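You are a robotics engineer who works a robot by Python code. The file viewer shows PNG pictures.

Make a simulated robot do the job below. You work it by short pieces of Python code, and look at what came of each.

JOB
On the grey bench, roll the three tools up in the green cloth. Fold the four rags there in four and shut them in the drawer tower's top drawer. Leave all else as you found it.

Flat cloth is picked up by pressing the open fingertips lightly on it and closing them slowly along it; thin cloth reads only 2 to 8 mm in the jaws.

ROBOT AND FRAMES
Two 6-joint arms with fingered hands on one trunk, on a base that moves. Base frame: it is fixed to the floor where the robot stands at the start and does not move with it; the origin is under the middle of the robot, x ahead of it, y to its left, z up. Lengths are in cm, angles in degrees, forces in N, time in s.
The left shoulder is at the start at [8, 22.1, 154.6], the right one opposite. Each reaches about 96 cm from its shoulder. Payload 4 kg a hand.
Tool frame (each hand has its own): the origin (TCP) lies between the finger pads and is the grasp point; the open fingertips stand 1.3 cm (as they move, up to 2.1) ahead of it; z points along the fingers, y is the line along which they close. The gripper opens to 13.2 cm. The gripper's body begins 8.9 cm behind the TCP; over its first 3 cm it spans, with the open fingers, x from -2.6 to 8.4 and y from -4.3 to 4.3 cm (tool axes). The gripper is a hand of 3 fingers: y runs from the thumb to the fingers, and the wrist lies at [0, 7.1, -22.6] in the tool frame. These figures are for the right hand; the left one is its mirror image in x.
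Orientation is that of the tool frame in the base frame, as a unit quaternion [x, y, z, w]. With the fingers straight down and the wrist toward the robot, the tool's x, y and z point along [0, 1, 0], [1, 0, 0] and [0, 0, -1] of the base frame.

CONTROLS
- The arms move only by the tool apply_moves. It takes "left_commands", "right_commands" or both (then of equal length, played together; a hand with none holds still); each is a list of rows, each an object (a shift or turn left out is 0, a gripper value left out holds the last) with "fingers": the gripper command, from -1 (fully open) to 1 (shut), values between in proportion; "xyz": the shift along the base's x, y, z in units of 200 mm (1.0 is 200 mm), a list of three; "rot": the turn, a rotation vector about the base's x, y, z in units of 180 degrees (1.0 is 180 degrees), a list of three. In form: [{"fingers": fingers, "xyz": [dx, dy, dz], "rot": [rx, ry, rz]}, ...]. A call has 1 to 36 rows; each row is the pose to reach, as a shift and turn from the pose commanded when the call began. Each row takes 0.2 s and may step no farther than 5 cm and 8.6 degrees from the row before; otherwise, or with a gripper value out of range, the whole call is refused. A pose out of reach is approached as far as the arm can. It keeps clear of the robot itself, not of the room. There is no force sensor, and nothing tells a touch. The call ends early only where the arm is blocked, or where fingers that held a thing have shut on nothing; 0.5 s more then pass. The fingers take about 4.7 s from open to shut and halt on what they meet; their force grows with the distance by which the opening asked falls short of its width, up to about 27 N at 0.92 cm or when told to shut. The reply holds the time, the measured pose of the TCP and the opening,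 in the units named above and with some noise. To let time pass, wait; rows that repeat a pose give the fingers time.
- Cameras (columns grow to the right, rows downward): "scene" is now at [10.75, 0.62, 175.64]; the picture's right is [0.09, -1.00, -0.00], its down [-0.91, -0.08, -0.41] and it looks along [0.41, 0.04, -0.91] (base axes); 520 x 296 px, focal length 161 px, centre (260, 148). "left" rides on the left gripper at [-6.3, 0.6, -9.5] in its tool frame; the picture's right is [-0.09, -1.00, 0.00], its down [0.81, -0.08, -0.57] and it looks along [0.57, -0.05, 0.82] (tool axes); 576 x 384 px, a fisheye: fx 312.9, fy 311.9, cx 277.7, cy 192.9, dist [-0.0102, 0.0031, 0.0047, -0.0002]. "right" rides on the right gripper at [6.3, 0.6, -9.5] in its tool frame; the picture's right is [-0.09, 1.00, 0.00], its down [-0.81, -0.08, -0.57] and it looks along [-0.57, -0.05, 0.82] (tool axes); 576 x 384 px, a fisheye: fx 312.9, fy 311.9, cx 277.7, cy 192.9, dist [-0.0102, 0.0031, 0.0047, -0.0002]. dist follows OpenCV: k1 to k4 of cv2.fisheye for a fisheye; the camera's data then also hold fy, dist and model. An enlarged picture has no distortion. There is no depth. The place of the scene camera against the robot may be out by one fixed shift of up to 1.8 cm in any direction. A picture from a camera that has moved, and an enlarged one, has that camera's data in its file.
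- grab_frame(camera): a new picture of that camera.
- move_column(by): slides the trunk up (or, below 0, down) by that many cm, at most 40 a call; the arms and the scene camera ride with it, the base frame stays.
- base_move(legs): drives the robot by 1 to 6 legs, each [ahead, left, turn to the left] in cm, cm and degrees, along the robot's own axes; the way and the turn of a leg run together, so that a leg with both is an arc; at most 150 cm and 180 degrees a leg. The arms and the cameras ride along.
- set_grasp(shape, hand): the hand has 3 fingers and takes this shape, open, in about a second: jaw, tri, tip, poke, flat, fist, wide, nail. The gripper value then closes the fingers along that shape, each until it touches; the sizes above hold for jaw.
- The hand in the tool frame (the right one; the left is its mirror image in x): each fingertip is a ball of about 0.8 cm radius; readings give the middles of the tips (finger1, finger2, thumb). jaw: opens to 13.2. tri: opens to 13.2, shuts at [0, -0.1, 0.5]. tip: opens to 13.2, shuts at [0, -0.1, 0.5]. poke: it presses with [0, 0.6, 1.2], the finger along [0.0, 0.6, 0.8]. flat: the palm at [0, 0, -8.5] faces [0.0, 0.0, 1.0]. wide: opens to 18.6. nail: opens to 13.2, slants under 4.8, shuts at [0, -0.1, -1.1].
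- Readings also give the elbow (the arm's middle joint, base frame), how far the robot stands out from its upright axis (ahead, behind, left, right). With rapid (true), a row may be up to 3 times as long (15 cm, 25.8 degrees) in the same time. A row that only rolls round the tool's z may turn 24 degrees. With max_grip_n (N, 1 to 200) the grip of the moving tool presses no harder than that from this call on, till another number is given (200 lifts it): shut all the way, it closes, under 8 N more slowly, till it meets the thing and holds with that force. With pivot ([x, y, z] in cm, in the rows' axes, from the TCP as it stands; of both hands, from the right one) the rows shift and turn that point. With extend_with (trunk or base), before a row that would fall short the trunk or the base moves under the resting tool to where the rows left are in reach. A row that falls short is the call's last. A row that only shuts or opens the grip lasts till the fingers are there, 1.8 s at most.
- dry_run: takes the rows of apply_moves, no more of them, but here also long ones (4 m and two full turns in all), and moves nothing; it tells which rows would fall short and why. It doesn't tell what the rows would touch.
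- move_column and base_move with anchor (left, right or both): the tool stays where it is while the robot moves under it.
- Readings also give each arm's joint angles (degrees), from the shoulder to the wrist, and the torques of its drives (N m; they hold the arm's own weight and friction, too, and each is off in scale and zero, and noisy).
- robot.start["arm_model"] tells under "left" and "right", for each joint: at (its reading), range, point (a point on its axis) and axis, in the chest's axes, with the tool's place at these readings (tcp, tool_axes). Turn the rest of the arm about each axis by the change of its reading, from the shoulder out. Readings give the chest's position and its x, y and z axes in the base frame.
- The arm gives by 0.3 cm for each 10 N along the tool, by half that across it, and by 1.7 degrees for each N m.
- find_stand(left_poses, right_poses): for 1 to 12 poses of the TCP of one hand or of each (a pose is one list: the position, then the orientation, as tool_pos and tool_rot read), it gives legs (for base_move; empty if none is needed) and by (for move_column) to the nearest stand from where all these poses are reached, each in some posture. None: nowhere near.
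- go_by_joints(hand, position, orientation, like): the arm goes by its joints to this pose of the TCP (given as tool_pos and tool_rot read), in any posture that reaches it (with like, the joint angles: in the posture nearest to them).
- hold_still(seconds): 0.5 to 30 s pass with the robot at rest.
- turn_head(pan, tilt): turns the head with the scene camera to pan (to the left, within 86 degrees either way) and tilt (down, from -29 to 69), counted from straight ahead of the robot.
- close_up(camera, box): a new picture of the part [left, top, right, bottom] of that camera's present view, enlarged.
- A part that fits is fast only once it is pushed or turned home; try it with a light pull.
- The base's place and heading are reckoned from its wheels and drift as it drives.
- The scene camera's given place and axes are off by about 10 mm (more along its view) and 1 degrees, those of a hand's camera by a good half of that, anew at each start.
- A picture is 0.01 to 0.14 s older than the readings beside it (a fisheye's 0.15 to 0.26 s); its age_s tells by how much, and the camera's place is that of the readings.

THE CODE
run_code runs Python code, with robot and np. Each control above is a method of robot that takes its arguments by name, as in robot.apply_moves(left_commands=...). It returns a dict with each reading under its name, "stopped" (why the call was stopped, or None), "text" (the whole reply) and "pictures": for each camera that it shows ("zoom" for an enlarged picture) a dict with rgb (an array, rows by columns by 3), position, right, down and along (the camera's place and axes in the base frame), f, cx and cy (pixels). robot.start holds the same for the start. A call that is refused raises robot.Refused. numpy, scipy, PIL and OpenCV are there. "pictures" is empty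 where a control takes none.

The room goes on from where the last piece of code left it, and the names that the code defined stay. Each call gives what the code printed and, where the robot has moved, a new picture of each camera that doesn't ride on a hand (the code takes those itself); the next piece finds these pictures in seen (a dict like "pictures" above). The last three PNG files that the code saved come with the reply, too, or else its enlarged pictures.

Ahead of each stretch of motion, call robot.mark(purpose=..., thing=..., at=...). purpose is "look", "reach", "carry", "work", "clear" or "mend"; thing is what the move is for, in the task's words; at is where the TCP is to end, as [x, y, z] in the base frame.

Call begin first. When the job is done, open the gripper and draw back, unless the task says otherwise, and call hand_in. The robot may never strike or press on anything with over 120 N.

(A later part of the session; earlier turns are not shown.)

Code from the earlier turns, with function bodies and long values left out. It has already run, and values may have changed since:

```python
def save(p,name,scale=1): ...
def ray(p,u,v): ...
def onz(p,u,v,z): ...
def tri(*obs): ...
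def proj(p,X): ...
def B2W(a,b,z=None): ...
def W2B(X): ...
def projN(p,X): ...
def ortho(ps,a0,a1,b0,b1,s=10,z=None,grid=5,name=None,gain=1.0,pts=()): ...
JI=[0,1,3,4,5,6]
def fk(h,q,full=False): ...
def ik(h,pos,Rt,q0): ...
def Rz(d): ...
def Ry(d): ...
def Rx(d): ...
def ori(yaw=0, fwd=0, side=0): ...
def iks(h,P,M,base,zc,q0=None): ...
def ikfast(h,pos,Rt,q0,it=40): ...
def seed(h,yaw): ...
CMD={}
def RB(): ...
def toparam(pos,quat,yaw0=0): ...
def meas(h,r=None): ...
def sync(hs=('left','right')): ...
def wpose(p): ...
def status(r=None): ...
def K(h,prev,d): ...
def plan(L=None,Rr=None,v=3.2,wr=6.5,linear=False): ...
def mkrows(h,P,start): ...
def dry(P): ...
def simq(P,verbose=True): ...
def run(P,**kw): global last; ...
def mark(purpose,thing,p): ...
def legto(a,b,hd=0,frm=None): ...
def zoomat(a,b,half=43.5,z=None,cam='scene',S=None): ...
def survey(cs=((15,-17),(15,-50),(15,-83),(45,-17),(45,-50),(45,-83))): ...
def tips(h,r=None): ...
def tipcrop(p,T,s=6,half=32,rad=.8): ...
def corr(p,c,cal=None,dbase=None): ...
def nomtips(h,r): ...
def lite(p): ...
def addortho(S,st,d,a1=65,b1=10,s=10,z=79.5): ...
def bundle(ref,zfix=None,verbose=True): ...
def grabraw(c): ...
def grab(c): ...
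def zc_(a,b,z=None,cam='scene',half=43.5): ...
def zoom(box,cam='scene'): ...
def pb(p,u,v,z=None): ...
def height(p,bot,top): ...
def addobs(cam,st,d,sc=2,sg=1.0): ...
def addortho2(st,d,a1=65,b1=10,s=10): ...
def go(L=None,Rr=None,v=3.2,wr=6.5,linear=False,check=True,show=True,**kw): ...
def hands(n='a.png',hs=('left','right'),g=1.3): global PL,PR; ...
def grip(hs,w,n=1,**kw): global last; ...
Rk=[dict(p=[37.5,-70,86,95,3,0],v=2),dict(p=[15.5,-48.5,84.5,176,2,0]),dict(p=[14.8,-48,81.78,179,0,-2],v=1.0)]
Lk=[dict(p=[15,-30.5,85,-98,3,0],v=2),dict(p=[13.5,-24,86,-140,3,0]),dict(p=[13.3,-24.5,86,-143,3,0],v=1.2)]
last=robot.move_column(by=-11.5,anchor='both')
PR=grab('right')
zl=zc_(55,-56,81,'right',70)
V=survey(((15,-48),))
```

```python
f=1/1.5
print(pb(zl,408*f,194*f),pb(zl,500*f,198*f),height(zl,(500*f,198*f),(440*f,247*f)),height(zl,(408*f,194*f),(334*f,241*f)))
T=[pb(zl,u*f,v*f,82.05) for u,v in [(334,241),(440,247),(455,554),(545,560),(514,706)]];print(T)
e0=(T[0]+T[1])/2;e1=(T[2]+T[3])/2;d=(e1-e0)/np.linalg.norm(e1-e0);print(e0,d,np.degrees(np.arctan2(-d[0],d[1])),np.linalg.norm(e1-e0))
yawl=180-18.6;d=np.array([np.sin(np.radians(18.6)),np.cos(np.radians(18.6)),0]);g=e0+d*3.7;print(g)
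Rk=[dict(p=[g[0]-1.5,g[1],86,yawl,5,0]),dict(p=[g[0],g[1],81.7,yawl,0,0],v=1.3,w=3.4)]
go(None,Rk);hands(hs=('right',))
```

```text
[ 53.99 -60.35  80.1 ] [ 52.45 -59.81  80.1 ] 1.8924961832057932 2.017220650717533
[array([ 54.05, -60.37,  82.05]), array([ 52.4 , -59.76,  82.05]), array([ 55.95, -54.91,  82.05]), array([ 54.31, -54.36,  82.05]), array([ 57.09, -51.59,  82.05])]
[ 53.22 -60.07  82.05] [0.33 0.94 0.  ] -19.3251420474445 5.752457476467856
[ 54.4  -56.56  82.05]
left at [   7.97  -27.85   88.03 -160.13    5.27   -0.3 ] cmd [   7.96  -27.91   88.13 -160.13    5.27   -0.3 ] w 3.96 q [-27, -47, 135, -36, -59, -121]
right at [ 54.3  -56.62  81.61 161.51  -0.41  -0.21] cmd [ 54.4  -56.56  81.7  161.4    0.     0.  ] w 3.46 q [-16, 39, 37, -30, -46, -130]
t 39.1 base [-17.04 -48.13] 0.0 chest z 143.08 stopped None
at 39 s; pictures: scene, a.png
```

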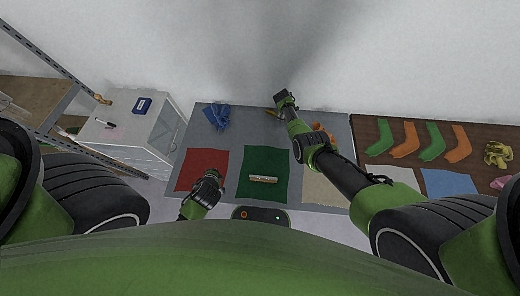

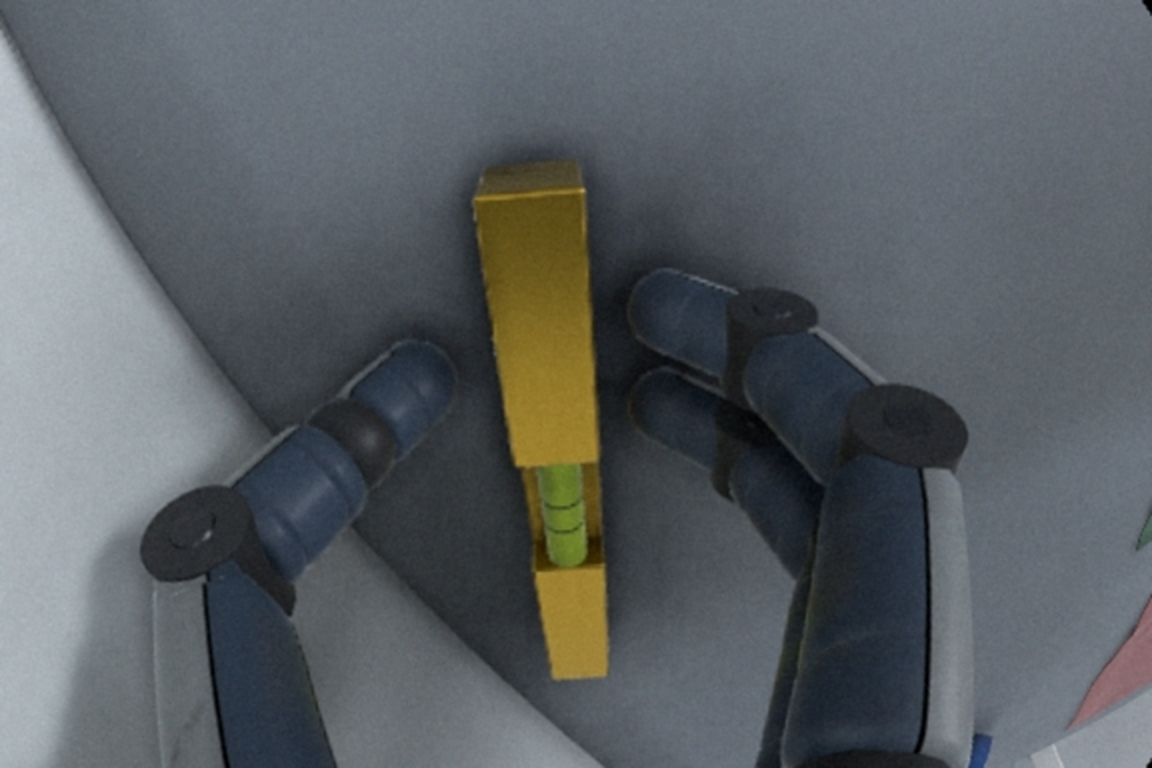

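```python
grip(('right',),0,max_grip_n=12)
mark('carry','the spirit level',[13.9,-51.85,83.4])
go(None,[dict(da=-3,z=86,v=2),dict(p=[16,-52,86.5,178,0,0],v=4),dict(p=[13.9,-51.85,83.45,179,0,0],v=1.0)])
hands()
```

```text
[('right', 1.55, [[1.17, 1.52, 0.5], [-1.2, 1.46, 0.52], [0.01, -1.53, 0.22]])] None
left at [   7.89  -27.89   88.06 -160.13    5.27   -0.3 ] cmd [   7.96  -27.91   88.13 -160.13    5.27   -0.3 ] w 3.96 q [-27, -47, 135, -36, -59, -121]
right at [ 13.81 -51.97  83.37 179.07  -0.16   0.03] cmd [ 13.9  -51.85  83.45 179.     0.     0.  ] w 1.53 q [-49, -22, 116, -32, -70, -126]
t 45.4 base [-17.04 -48.13] 0.0 chest z 143.08 stopped None
at 45 s; pictures: scene, a.png
```

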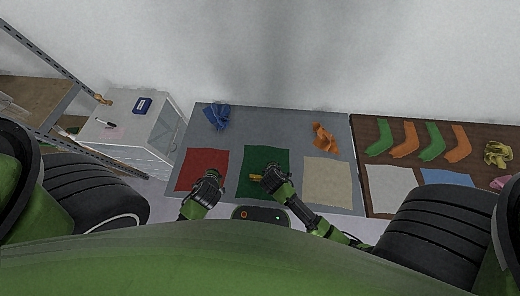

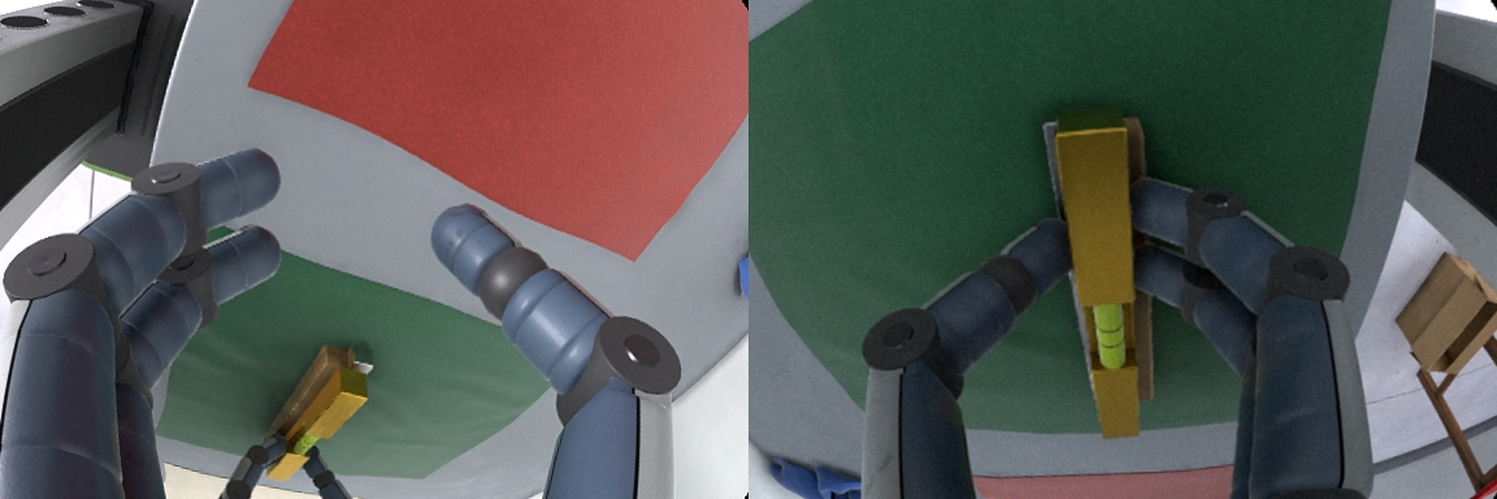

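```python
mark('clear','the spirit level',[10,-55,87])
go(None,[dict(z=83.33)],show=False);grip(('right',),3.0)
print(list(robot.grab_frame(camera='left').keys()))
mark('reach','the green cloth, near hem',[5.4,-57,82.2])
Lk=[dict(p=[7.5,-31,87,-166,4,0],w=3.4),dict(p=[6,-38,84,-179,1,0],w=2.8),dict(p=[5.7,-38.8,82.1,-180,0,0],v=1.2)]
Rk=[dict(da=-.5,z=86.5,v=2),dict(p=[6.5,-56.5,85,179,1,0],w=2.8),dict(p=[5.4,-57.2,82.1,180,0,0],v=1.2)]
P=plan(Lk,Rk);simq(P)
go(Lk,Rk);hands()
```

```text
[('right', 3.04, [[1.24, 2.24, 0.5], [-1.14, 2.18, 0.51], [0.02, -2.38, 0.4]])] None
['stopped', 'text', 'taken', 'pictures']
left rows 8 ik err 0.01 min [ -58.  -46.  122.  -38.  -69. -120.] max [ -32.  -36.  134.  -36.  -61. -113.] end [ -58.  -36.  122.  -36.  -68. -113.]
right rows 8 ik err 0.02 min [ -60.  -36.  120.  -37.  -74. -128.] max [ -49.  -21.  126.  -31.  -68. -112.] end [ -60.  -36.  122.  -36.  -68. -112.]
left at [   5.69  -38.85   82.05 -179.78   -0.11    0.34] cmd [   5.7  -38.8   82.1 -180.     0.     0. ] w 2.87 q [-59, -36, 122, -37, -68, -112]
right at [  5.35 -57.37  82.01 179.97  -0.18  -0.14] cmd [  5.4 -57.2  82.1 180.    0.    0. ] w 2.81 q [-60, -36, 122, -37, -68, -112]
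t 49.3 base [-17.04 -48.13] 0.0 chest z 143.08 stopped None
at 49 s; pictures: scene, a.png
```

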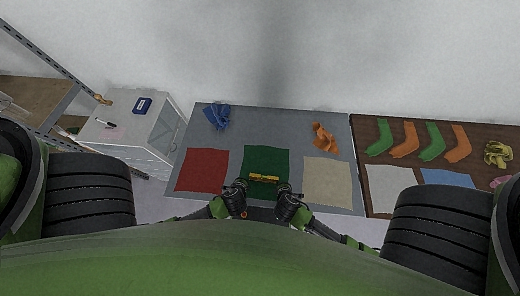

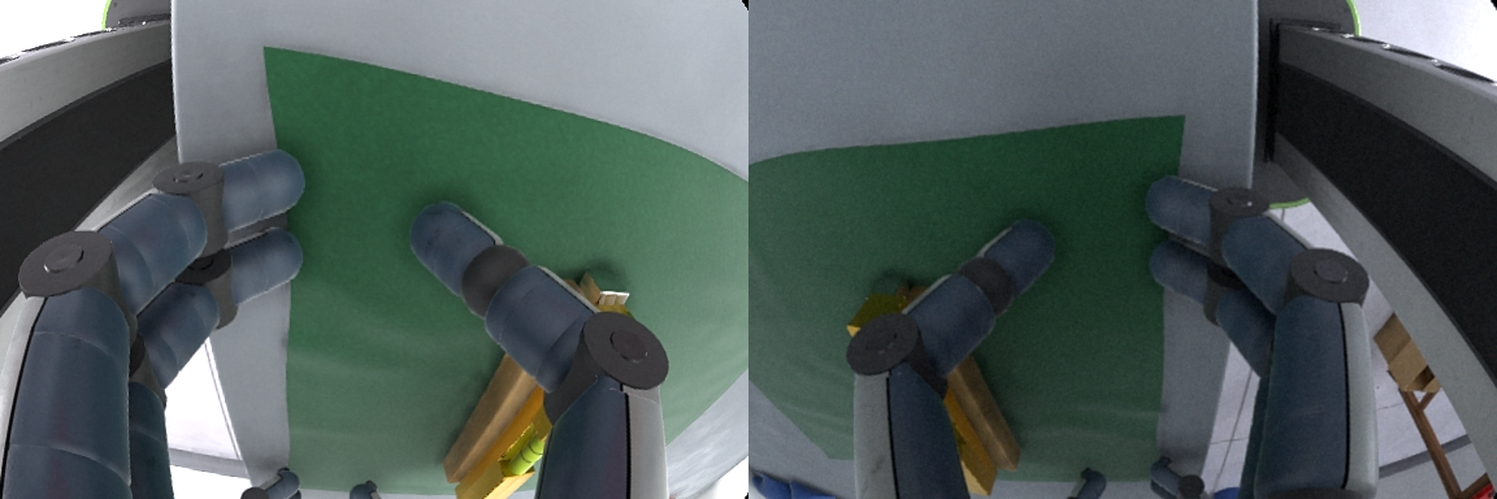

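```python
print('hem L',[pb(PL,u/1.3,v/1.3,80.25) for u,v in [(264,46),(275,148),(290,300)]],'hem R',[pb(PR,(u-749)/1.3,v/1.3,80.25) for u,v in [(1185,115),(1179,176),(1164,300)]])
def rep():
    for h in ('left','right'):
        print(' ',h,'dz %.2f'%(meas(h)[2]-CMD[h][2]),'z %.2f'%meas(h)[2],'w',last[h+'_grip_width'],last[h+'_fingertips'],np.array(last[h+'_joint torques'])[JI])
rep()
for z in (81.6,81.4,81.25):
    go([dict(z=z,a=6.0)],[dict(z=z,a=5.7)],show=False,check=False);print(z);rep()
hands()
```

```text
hem L [array([  2.85, -34.51,  80.25]), array([  3.2 , -37.36,  80.25]), array([  3.63, -42.92,  80.25])] hem R [array([  2.7 , -60.64,  80.25]), array([  2.92, -58.59,  80.25]), array([  3.49, -53.29,  80.25])]
  left dz -0.05 z 82.05 w 2.87 [[-1.22, 2.22, 0.47], [1.24, 2.21, 0.56], [0.02, -2.33, 0.37]] [ 0.72 -2.6   7.45 -0.37  0.26  0.15]
  right dz -0.09 z 82.01 w 2.81 [[1.2, 2.22, 0.46], [-1.24, 2.22, 0.58], [0.02, -2.38, 0.4]] [ 0.82 -2.1   6.78 -0.37  0.21  0.08]
81.6
  left dz -0.09 z 81.51 w 2.87 [[-1.22, 2.22, 0.47], [1.24, 2.21, 0.56], [0.02, -2.33, 0.37]] [ 0.48 -2.16  7.49 -0.45  0.27  0.17]
  right dz -0.06 z 81.54 w 2.81 [[1.2, 2.22, 0.46], [-1.24, 2.22, 0.58], [0.02, -2.38, 0.4]] [ 0.85 -2.77  5.86 -0.34  0.22  0.09]
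81.4
  left dz 0.06 z 81.46 w 2.88 [[-1.22, 2.22, 0.47], [1.24, 2.21, 0.56], [0.02, -2.33, 0.37]] [-0.04 -3.05  6.52 -0.18  0.22  0.21]
  right dz 0.11 z 81.51 w 2.82 [[1.2, 2.22, 0.46], [-1.25, 2.15, 0.54], [0.01, -2.24, 0.42]] [ 0.4  -3.05  5.07 -0.18  0.2   0.19]
81.25
  left dz 0.21 z 81.46 w 2.78 [[-1.22, 2.22, 0.47], [1.24, 2.21, 0.56], [0.02, -2.33, 0.37]] [ 0.65 -2.94  5.72  0.07  0.17  0.21]
  right dz 0.22 z 81.47 w 2.93 [[1.2, 2.22, 0.46], [-1.25, 2.05, 0.51], [0.01, -2.24, 0.42]] [-0.2  -3.03  3.81  0.09  0.17  0.27]
at 52 s; pictures: scene, a.png
```

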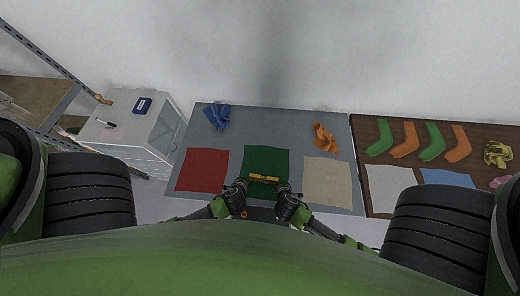

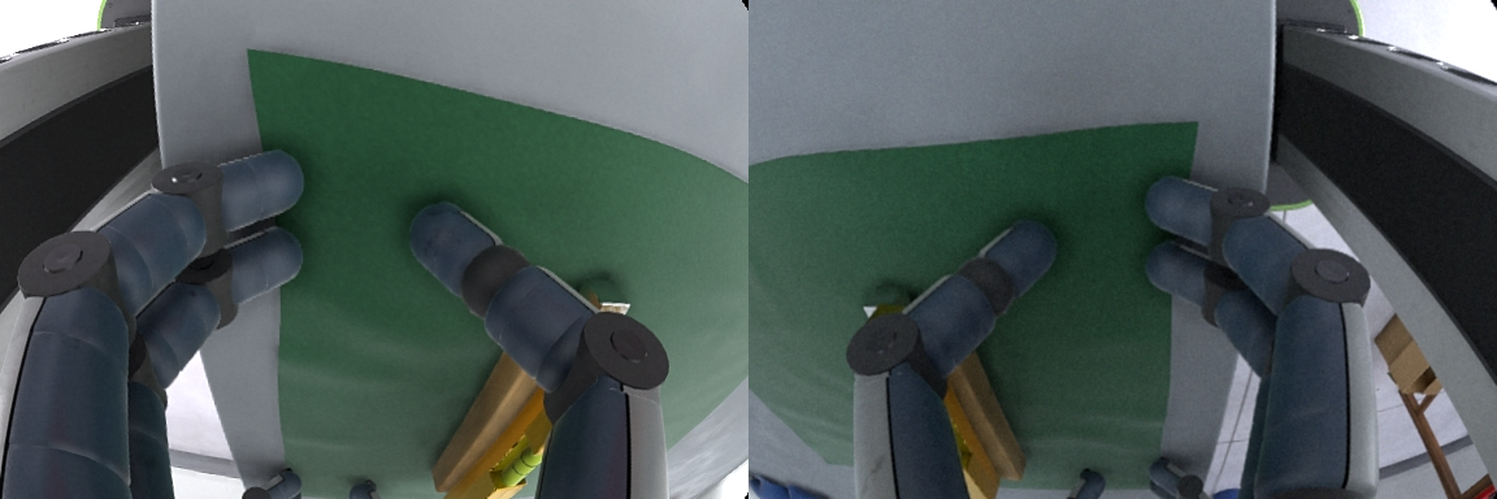

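```python
V=survey(((15,-48),));save(V[1],'a.png',2.2)
zl=zc_(14,-46,82,'right',110);zr=zc_(14,-50,82,'left',110);save(np.hstack([zr['rgb'],zl['rgb']]).astype(float).__mul__(1.5).clip(0,255),'b.png',1.2)
```

```text
at 52 s; pictures: a.png, b.png
```

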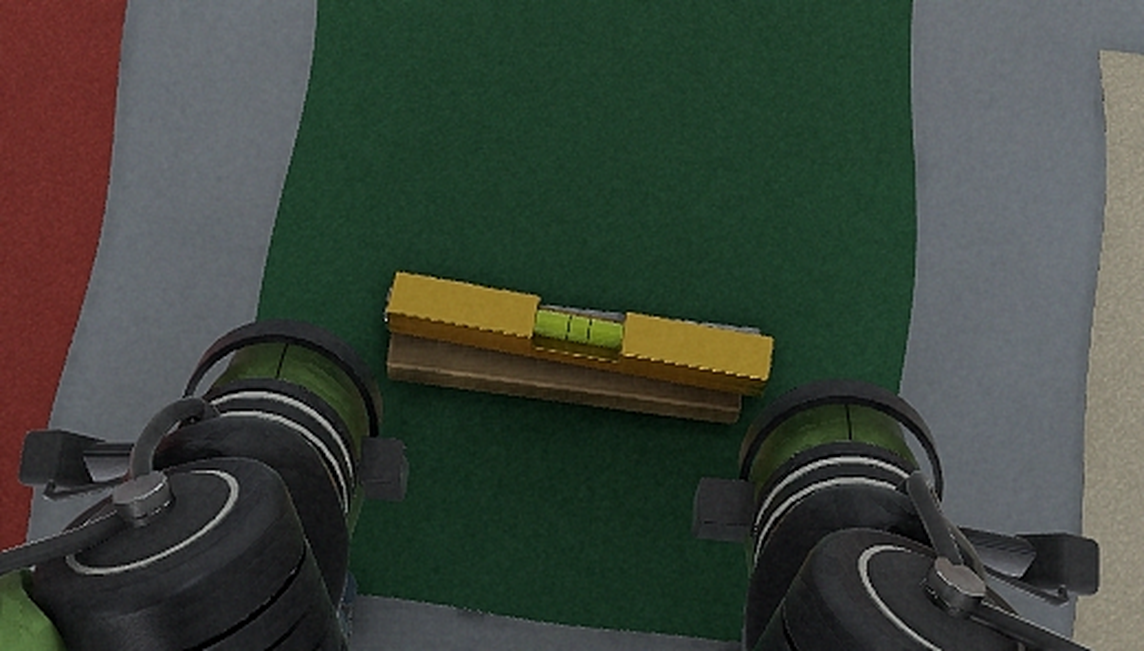

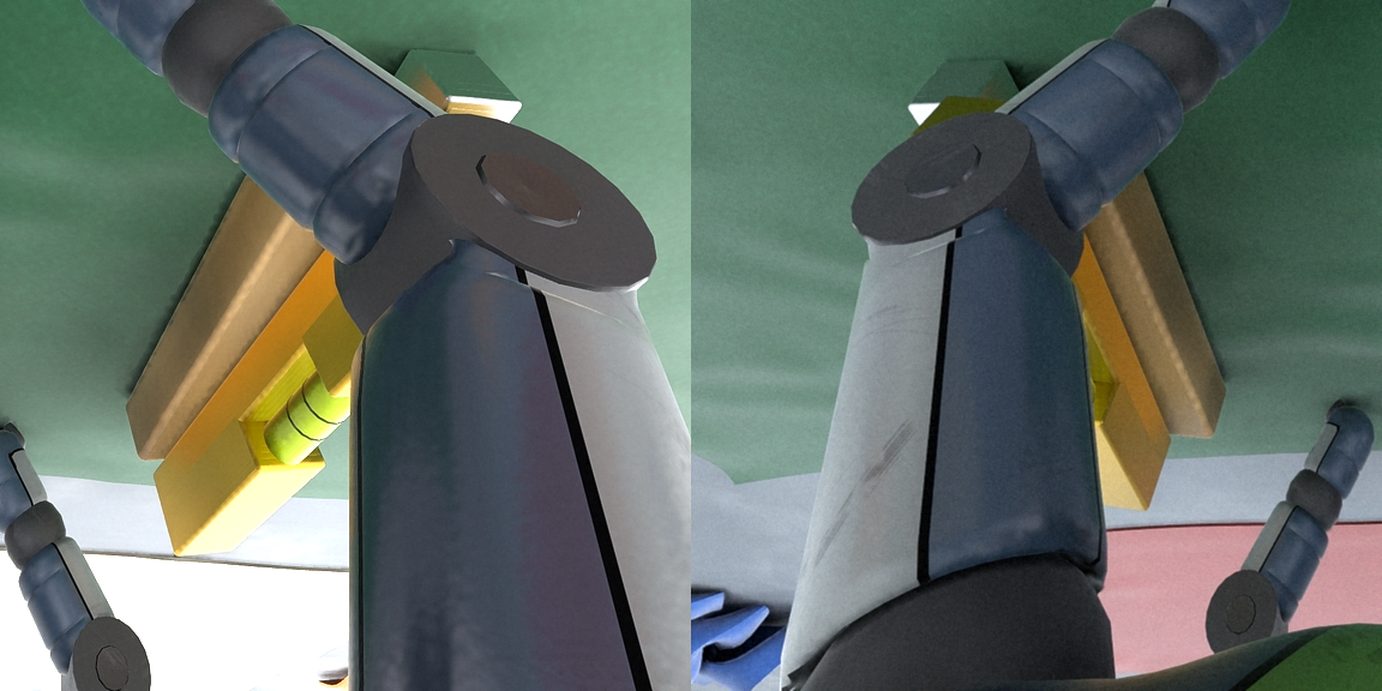

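```python
mark('work','the green cloth, pinch the hem',[7,-57.2,81.4])
go([dict(z=81.36,fwd=-1,da=1.1,w=0.6,n=7),dict(da=.2,w=0,n=2),dict(n=2)],[dict(z=81.36,fwd=-1,da=1.1,w=0.6,n=7),dict(da=.2,w=0,n=2),dict(n=2)],linear=True,check=False,max_grip_n=200)
rep();hands()
```

```text
left at [   7.23  -38.81   81.31 -179.78   -1.21    0.1 ] cmd [   7.3   -38.8    81.36 -180.     -1.      0.  ] w 0.24 q [-53, -34, 121, -34, -65, -118]
right at [  6.95 -57.33  81.29 179.96  -1.28   0.2 ] cmd [  7.   -57.2   81.36 180.    -1.     0.  ] w 0.19 q [-54, -34, 121, -34, -65, -118]
t 54.3 base [-17.04 -48.13] 0.0 chest z 143.08 stopped None
  left dz -0.05 z 81.31 w 0.24 [[-1.2, 0.24, 0.2], [1.19, 0.23, 0.15], [-0.01, -0.11, -0.14]] [ 0.5  -1.75  7.7  -0.37  0.24  0.09]
  right dz -0.07 z 81.29 w 0.19 [[1.26, 0.31, 0.2], [-1.18, 0.38, 0.25], [-0.05, 0.02, -0.12]] [ 0.96 -1.72  6.83 -0.37  0.27  0.07]
at 54 s; pictures: scene, a.png
```

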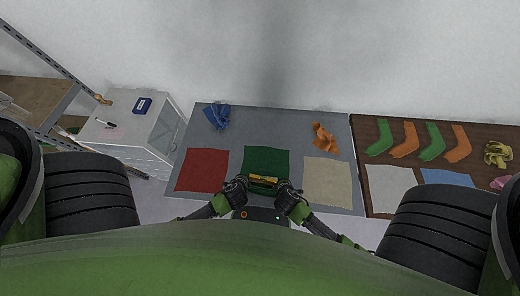

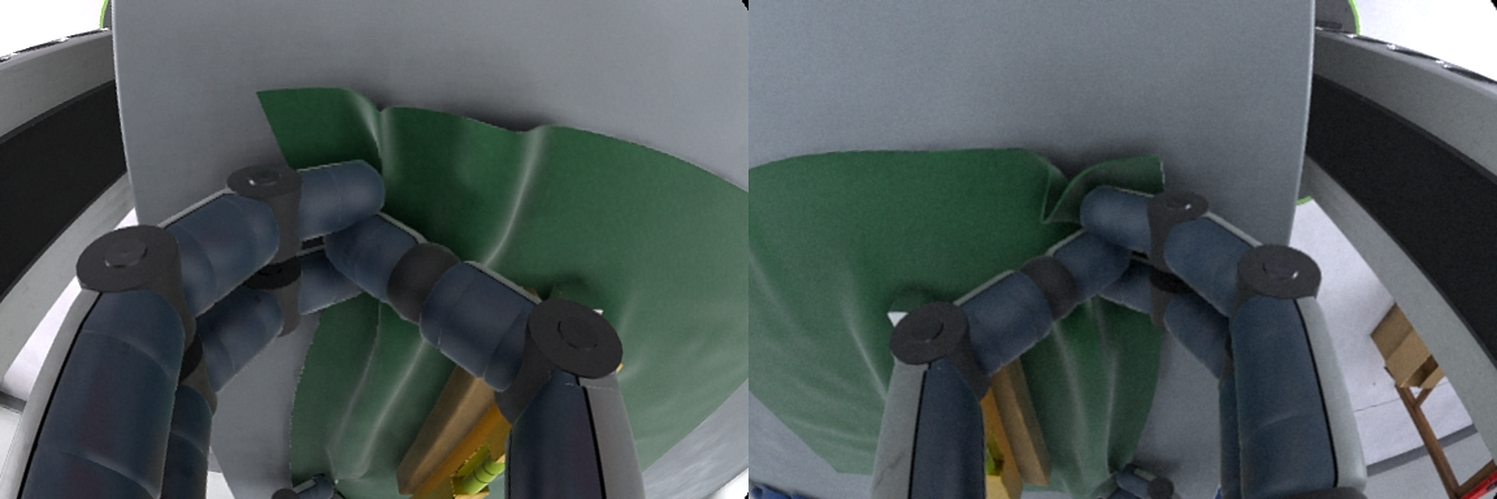

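```python
def tipzoom(n='b.png',half=70,g=1.6,hs=('left','right')):
    ims=[]
    for h in hs:
        p=grab(h);u,v=proj(p,np.array(last[h+'_tool_pos']));v-=10
        ims.append(zoom([u-half,v-half,u+half,v+half],h)['rgb'])
    save(np.clip(np.hstack(ims).astype(float)*g,0,255),n,1.2)
tipzoom();V=survey(((12,-48),));save(V[1],'a.png',2.2)
```

```text
at 54 s; pictures: b.png, a.png
```

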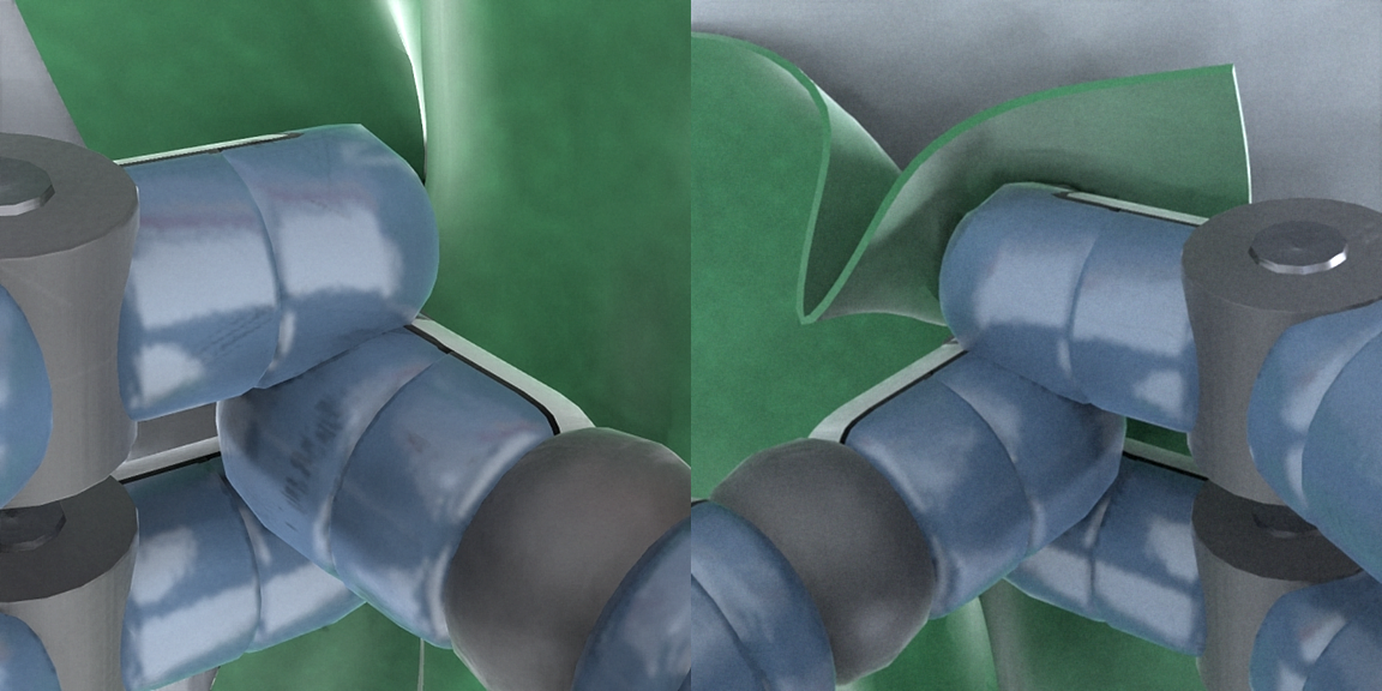

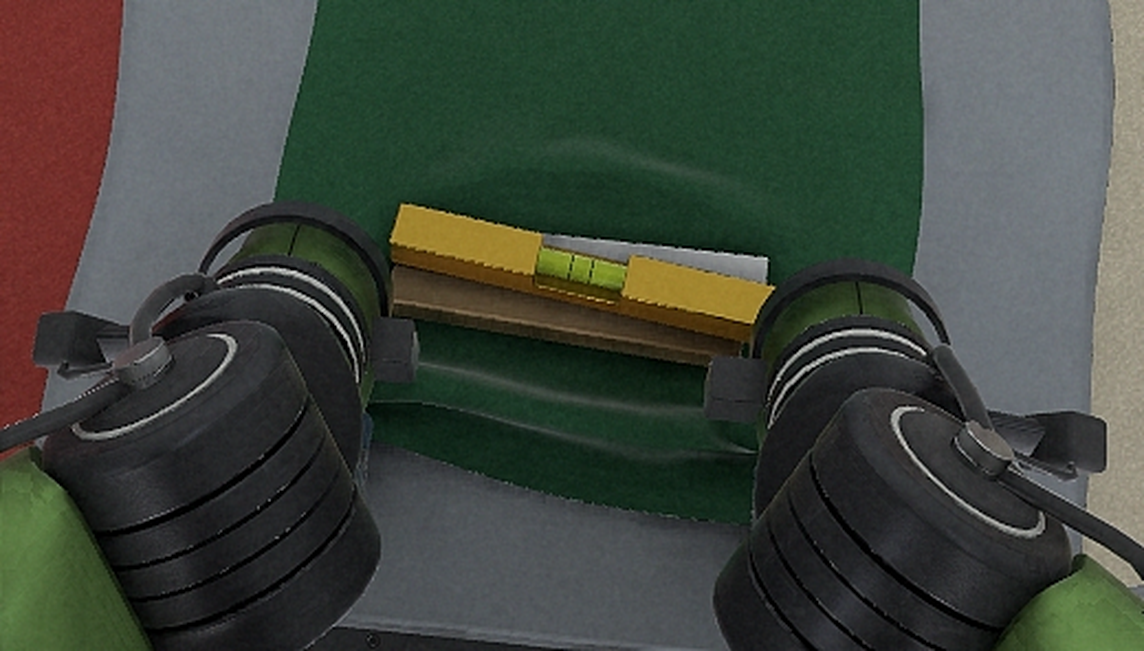

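```python
go([dict(z=83.0,db=.6,da=-.3,v=.6)],[dict(z=83.0,db=-.8,da=-.3,v=.6)],check=False)
rep();hands()
```

```text
STOPPED stopped in row 4 (left hand): the held thing left the tool; the commanded pose is now the measured one
time_s: 55.7
left_tool_pos: [64.69, -85.54, 82.88]
left_tool_rot: [0.808, -0.589, -0.007, 0.008]
left_grip_width: 0.0
left_shape: jaw
left_fingertips: [[-1.21, 0.33, 0.52], [1.16, 0.31, 0.5], [0.01, -0.5, 0.3]]
left_joint angles: [-52.6, -35.5, 0.0, 123.9, -33.1, -66.5, -119.6]
left_joint torques: [0.47, -2.71, -0.02, 8.1, -0.29, 0.14, 0.1]
left_elbow: [30.5, -68.0, 110.4]
right_tool_pos: [70.43, -104.6, 82.92]
right_tool_rot: [0.807, -0.591, -0.009, 0.008]
right_grip_width: 0.04
right_shape: jaw
right_fingertips: [[1.25, 0.14, 0.21], [-1.2, 0.19, 0.21], [-0.05, 0.02, -0.12]]
right_joint angles: [-52.6, -36.0, 0.0, 124.2, -32.8, -65.9, -119.7]
right_joint torques: [0.6, -3.17, -0.6, 7.37, -0.39, 0.09, 0.03]
right_elbow: [52.59, -138.7, 110.5]
left joints allow a turn about the tool's z of: [30.0, -70.0]
right joints allow a turn about the tool's z of: [70.0, -30.0]
trunk travel left (down, up): [-68.3, 15.7]
robot x, y, heading: [44.81, -102.23, 17.6]
stands out: [29.0, 29.0, 45.0, 45.0]
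chest position: [44.83, -102.19, 143.08]
chest axes: [[0.9539, 0.3001, -0.0002], [-0.3001, 0.9539, 0.0], [0.0002, 0.0001, 1.0]]
head pan, tilt: [5.1, 65.4]
stopped in row 4 (left hand): the held thing left the tool; the commanded pose is now the measured one
left at [   6.96  -38.23   82.88 -179.78   -1.21    0.1 ] cmd [   7.   -38.2   83.  -180.    -1.     0. ] w 0.0 q [-53, -36, 124, -33, -66, -120]
right at [  6.66 -58.14  82.92 179.96  -1.35   0.29] cmd [  6.7 -58.   83.  180.   -1.    0. ] w 0.04 q [-53, -36, 124, -33, -66, -120]
t 55.7 base [-17.04 -48.13] 0.0 chest z 143.08 stopped stopped in row 4 (left hand): the held thing left the tool; the commanded pose is now the measured one
Traceback (most recent call last):
  File "code36", line 1, in <module>
    go([dict(z=83.0,db=.6,da=-.3,v=.6)],[dict(z=83.0,db=-.8,da=-.3,v=.6)],check=False)
    ~~^^^^^^^^^^^^^^^^^^^^^^^^^^^^^^^^^^^^^^^^^^^^^^^^^^^^^^^^^^^^^^^^^^^^^^^^^^^^^^^^
  File "code22", line 9, in go
    if not ok: raise Exception('stopped')
               ^^^^^^^^^^^^^^^^^^^^^^^^^^
Exception: stopped
at 56 s; pictures: scene
```

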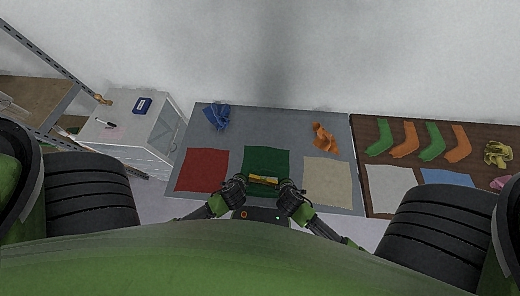

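```python
sync();hands();tipzoom();V=survey(((12,-48),));save(V[1],'c.png',2.2)
```

```text
at 58 s; pictures: a.png, b.png, c.png
```

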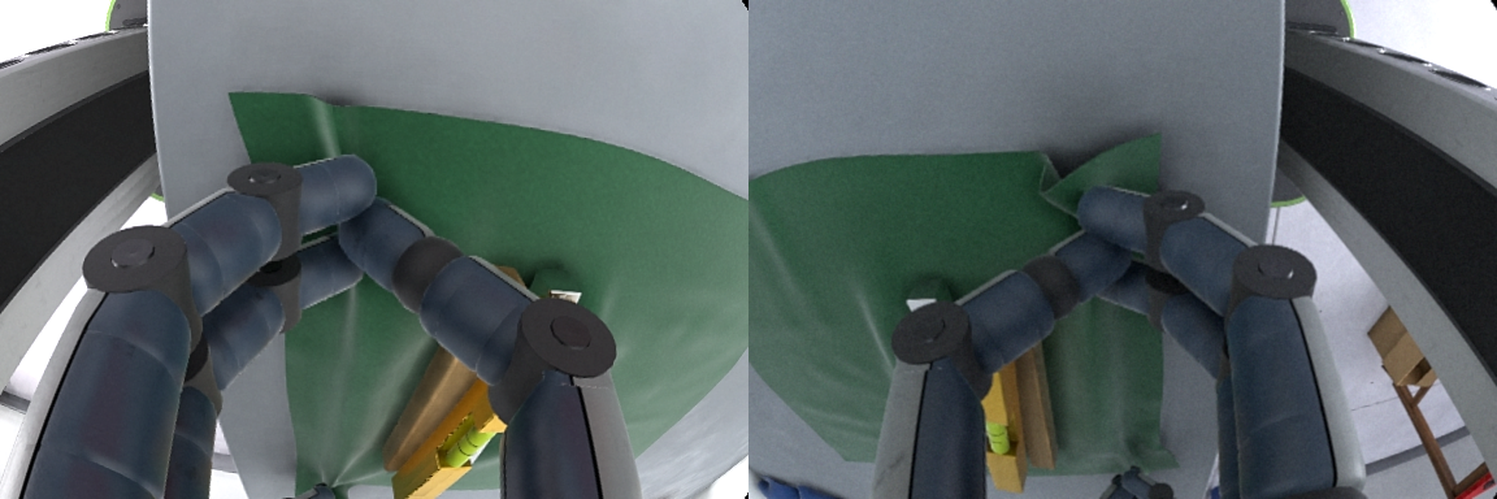

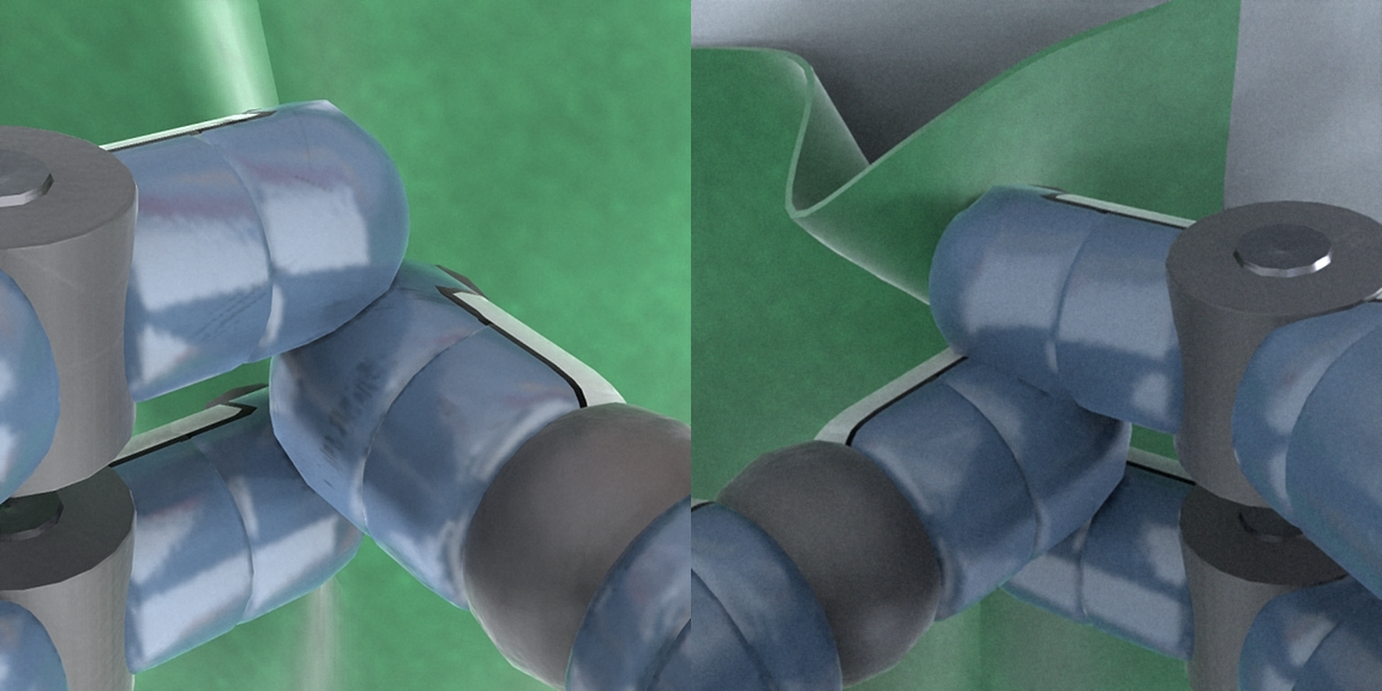

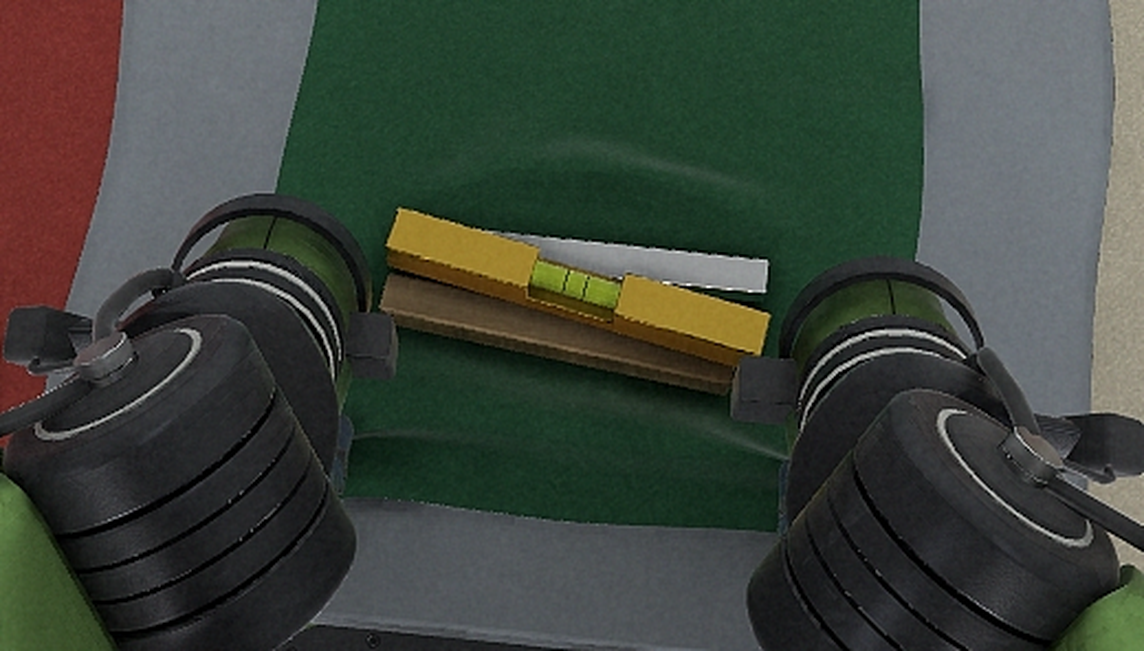

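```python
print('hem L',[pb(PL,u/1.3,v/1.3,80.25) for u,v in [(229,93),(247,160),(286,340)]],'side',[pb(PL,u/1.3,v/1.3,80.25) for u,v in [(400,108),(550,128)]])
mark('mend','the green cloth, left hem',[6.8,-37.8,81.3])
go([dict(w=3.8,a=6.6,b=-37.8,z=82.3,fwd=-2),dict(z=81.3,n=3)],show=False,check=False);rep();hands(hs=('left',))
```

```text
hem L [array([  2.84, -35.42,  80.25]), array([  3.36, -37.54,  80.25]), array([  4.49, -45.42,  80.25])] side [array([  7.77, -35.52,  80.25]), array([ 12.41, -35.37,  80.25])]
  left dz 0.23 z 81.53 w 3.73 [[-1.18, 2.69, 0.52], [1.19, 2.64, 0.55], [-0.04, -2.82, 0.36]] [-0.4  -3.24  5.88  0.13  0.29  0.24]
  right dz 0.00 z 82.92 w 0.03 [[1.25, 0.14, 0.21], [-1.2, 0.19, 0.21], [-0.05, 0.02, -0.12]] [ 0.48 -2.44  6.75 -0.42  0.22  0.11]
at 60 s; pictures: scene, a.png
```

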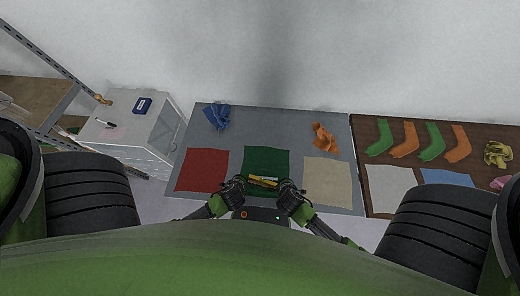

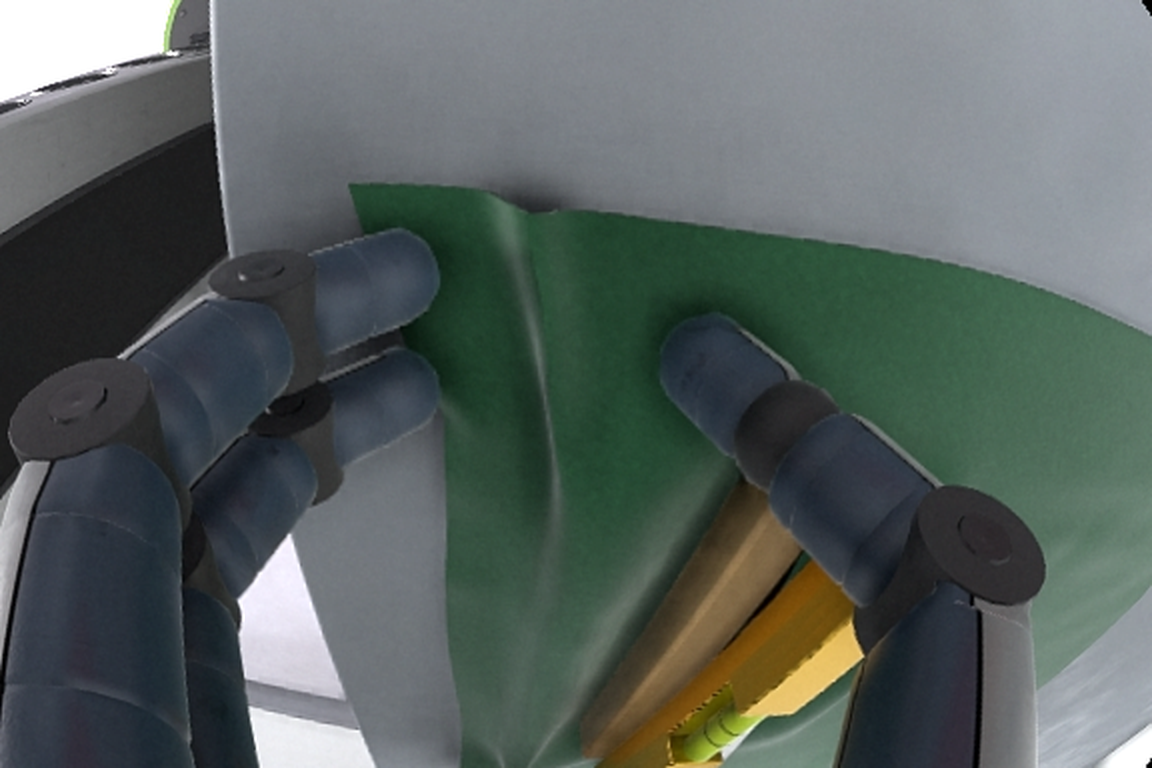

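```python
go([dict(da=1.2,w=1.2,n=8)],linear=True,check=False,show=False);rep();tipzoom('a.png',hs=('left',))
go([dict(da=.4,w=0,n=4),dict(n=2)],linear=True,check=False,show=False);rep();tipzoom('b.png',hs=('left',))
```

```text
left dz -0.04 z 81.26 w 1.07 [[-1.25, 0.9, 0.28], [1.14, 1.0, 0.28], [-0.04, -0.83, 0.1]] [ 0.55 -1.83  7.5  -0.31  0.33  0.12]
  right dz 0.00 z 82.92 w 0.03 [[1.25, 0.14, 0.21], [-1.2, 0.19, 0.21], [-0.05, 0.02, -0.12]] [ 0.62 -2.86  6.93 -0.42  0.13  0.12]
  left dz 0.03 z 81.33 w 0.24 [[-1.19, 0.25, 0.27], [1.22, 0.32, 0.28], [-0.04, 0.05, -0.1]] [ 0.43 -2.11  7.73 -0.27  0.16  0.1 ]
  right dz 0.00 z 82.92 w 0.03 [[1.25, 0.14, 0.21], [-1.2, 0.19, 0.21], [-0.05, 0.02, -0.12]] [ 0.43 -2.86  7.25 -0.47  0.1   0.05]
at 64 s; pictures: scene, a.png, b.png
```

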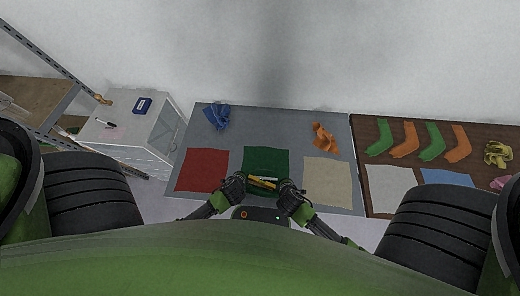

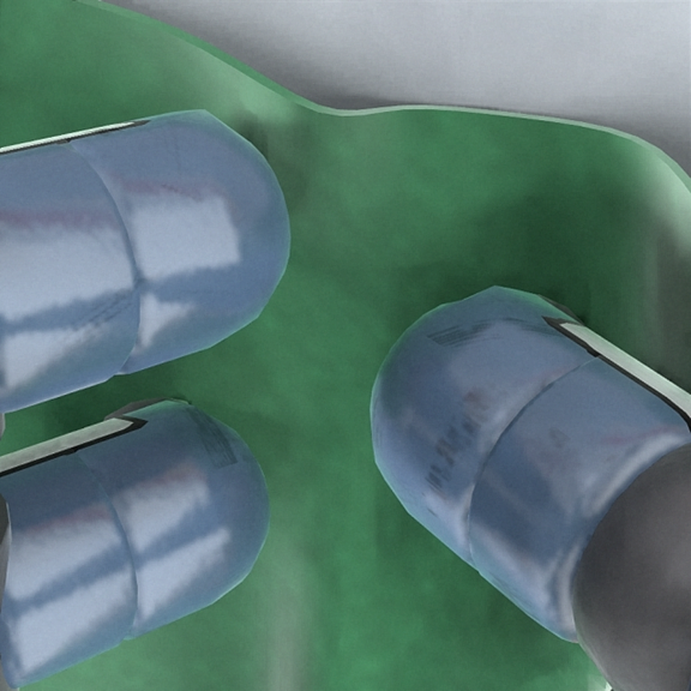

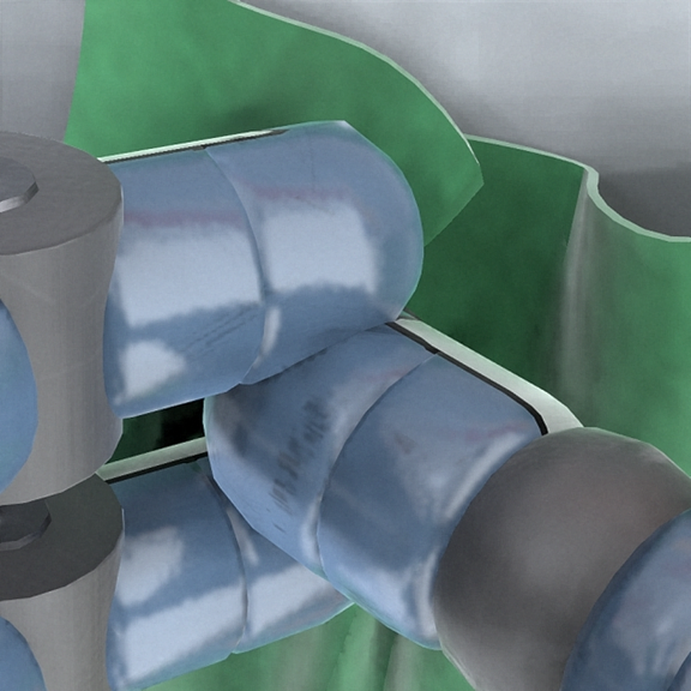

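```python
mark('work','the green cloth, fold the hem over the tools',[9.5,-37.8,84])
try:
    go([dict(z=83.8,a=9.3,v=.6)],[dict(z=84.3,a=8.5,v=.6)],check=False,show=False)
except Exception as e: print(e);sync()
rep();hands();tipzoom()
```

```text
left dz -0.02 z 83.78 w 0.08 [[-1.24, 0.19, 0.23], [1.25, 0.18, 0.17], [-0.04, 0.05, -0.1]] [ 0.65 -1.39  8.12 -0.25  0.15  0.05]
  right dz 0.00 z 84.30 w 0.03 [[1.25, 0.14, 0.21], [-1.2, 0.19, 0.21], [-0.05, 0.02, -0.12]] [ 0.88 -1.74  7.56 -0.46  0.11 -0.02]
at 66 s; pictures: scene, a.png, b.png
```

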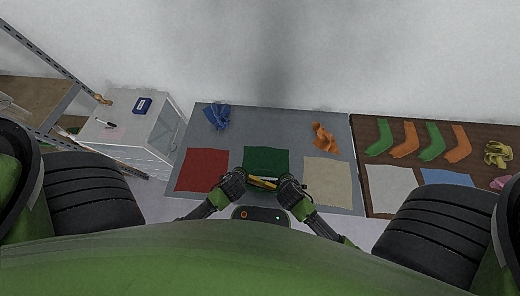

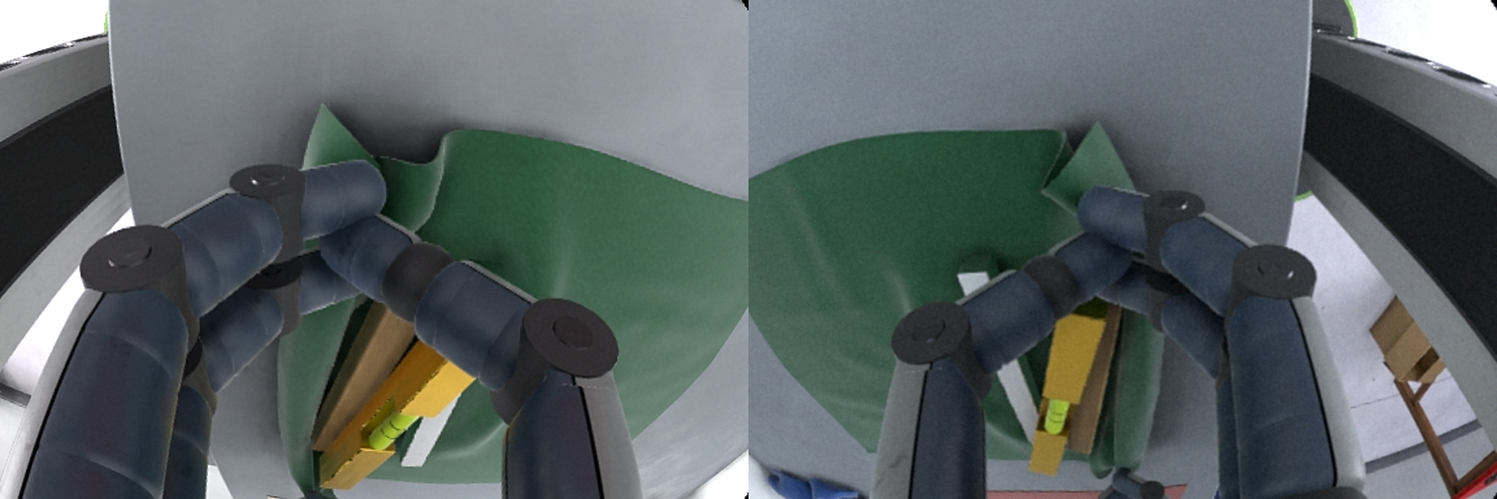

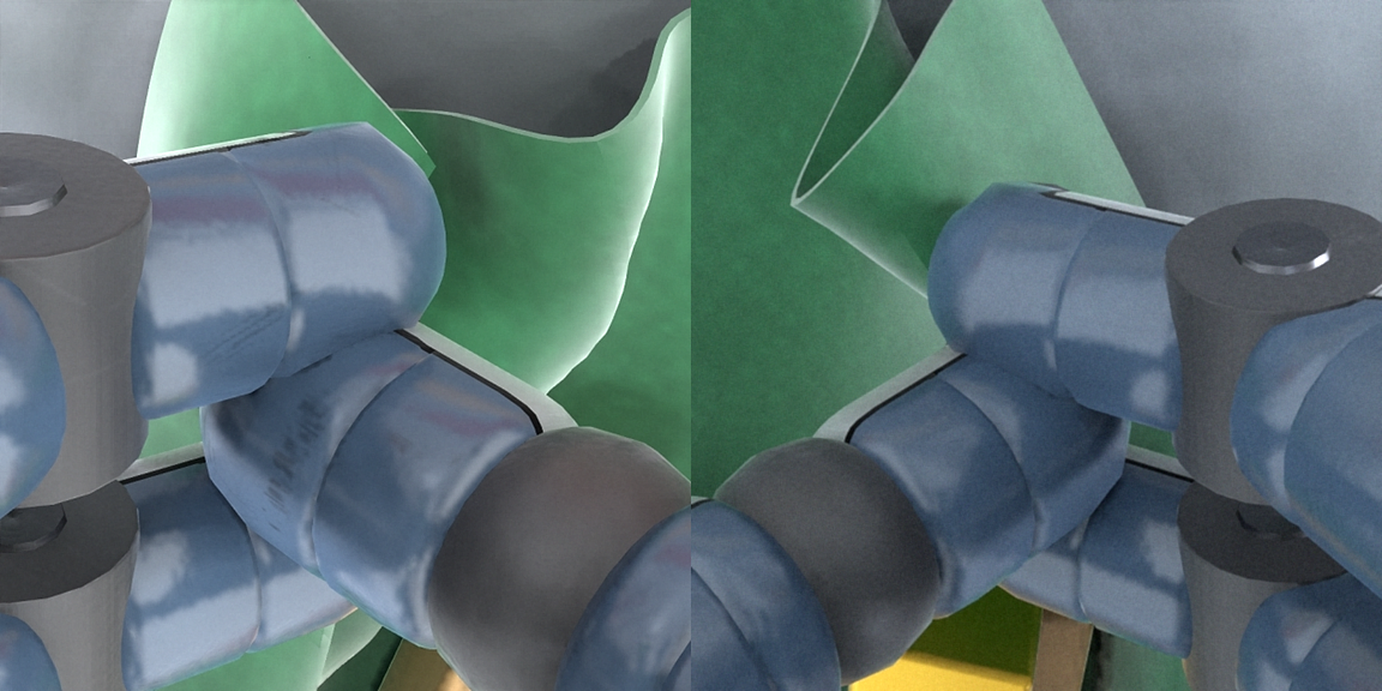

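```python
V=survey(((14,-48),(26,-48)));_=ortho(V,0,35,-68,-28,s=25,name='c.png',gain=1.5,z=81.6,grid=2)
zl=zc_(13,-48,82,'right',130);zr=zc_(13,-48,82,'left',130);save(np.hstack([zr['rgb'],zl['rgb']]).astype(float).__mul__(1.5).clip(0,255),'b.png',1.2)
```

```text
at 66 s; pictures: c.png, b.png
```

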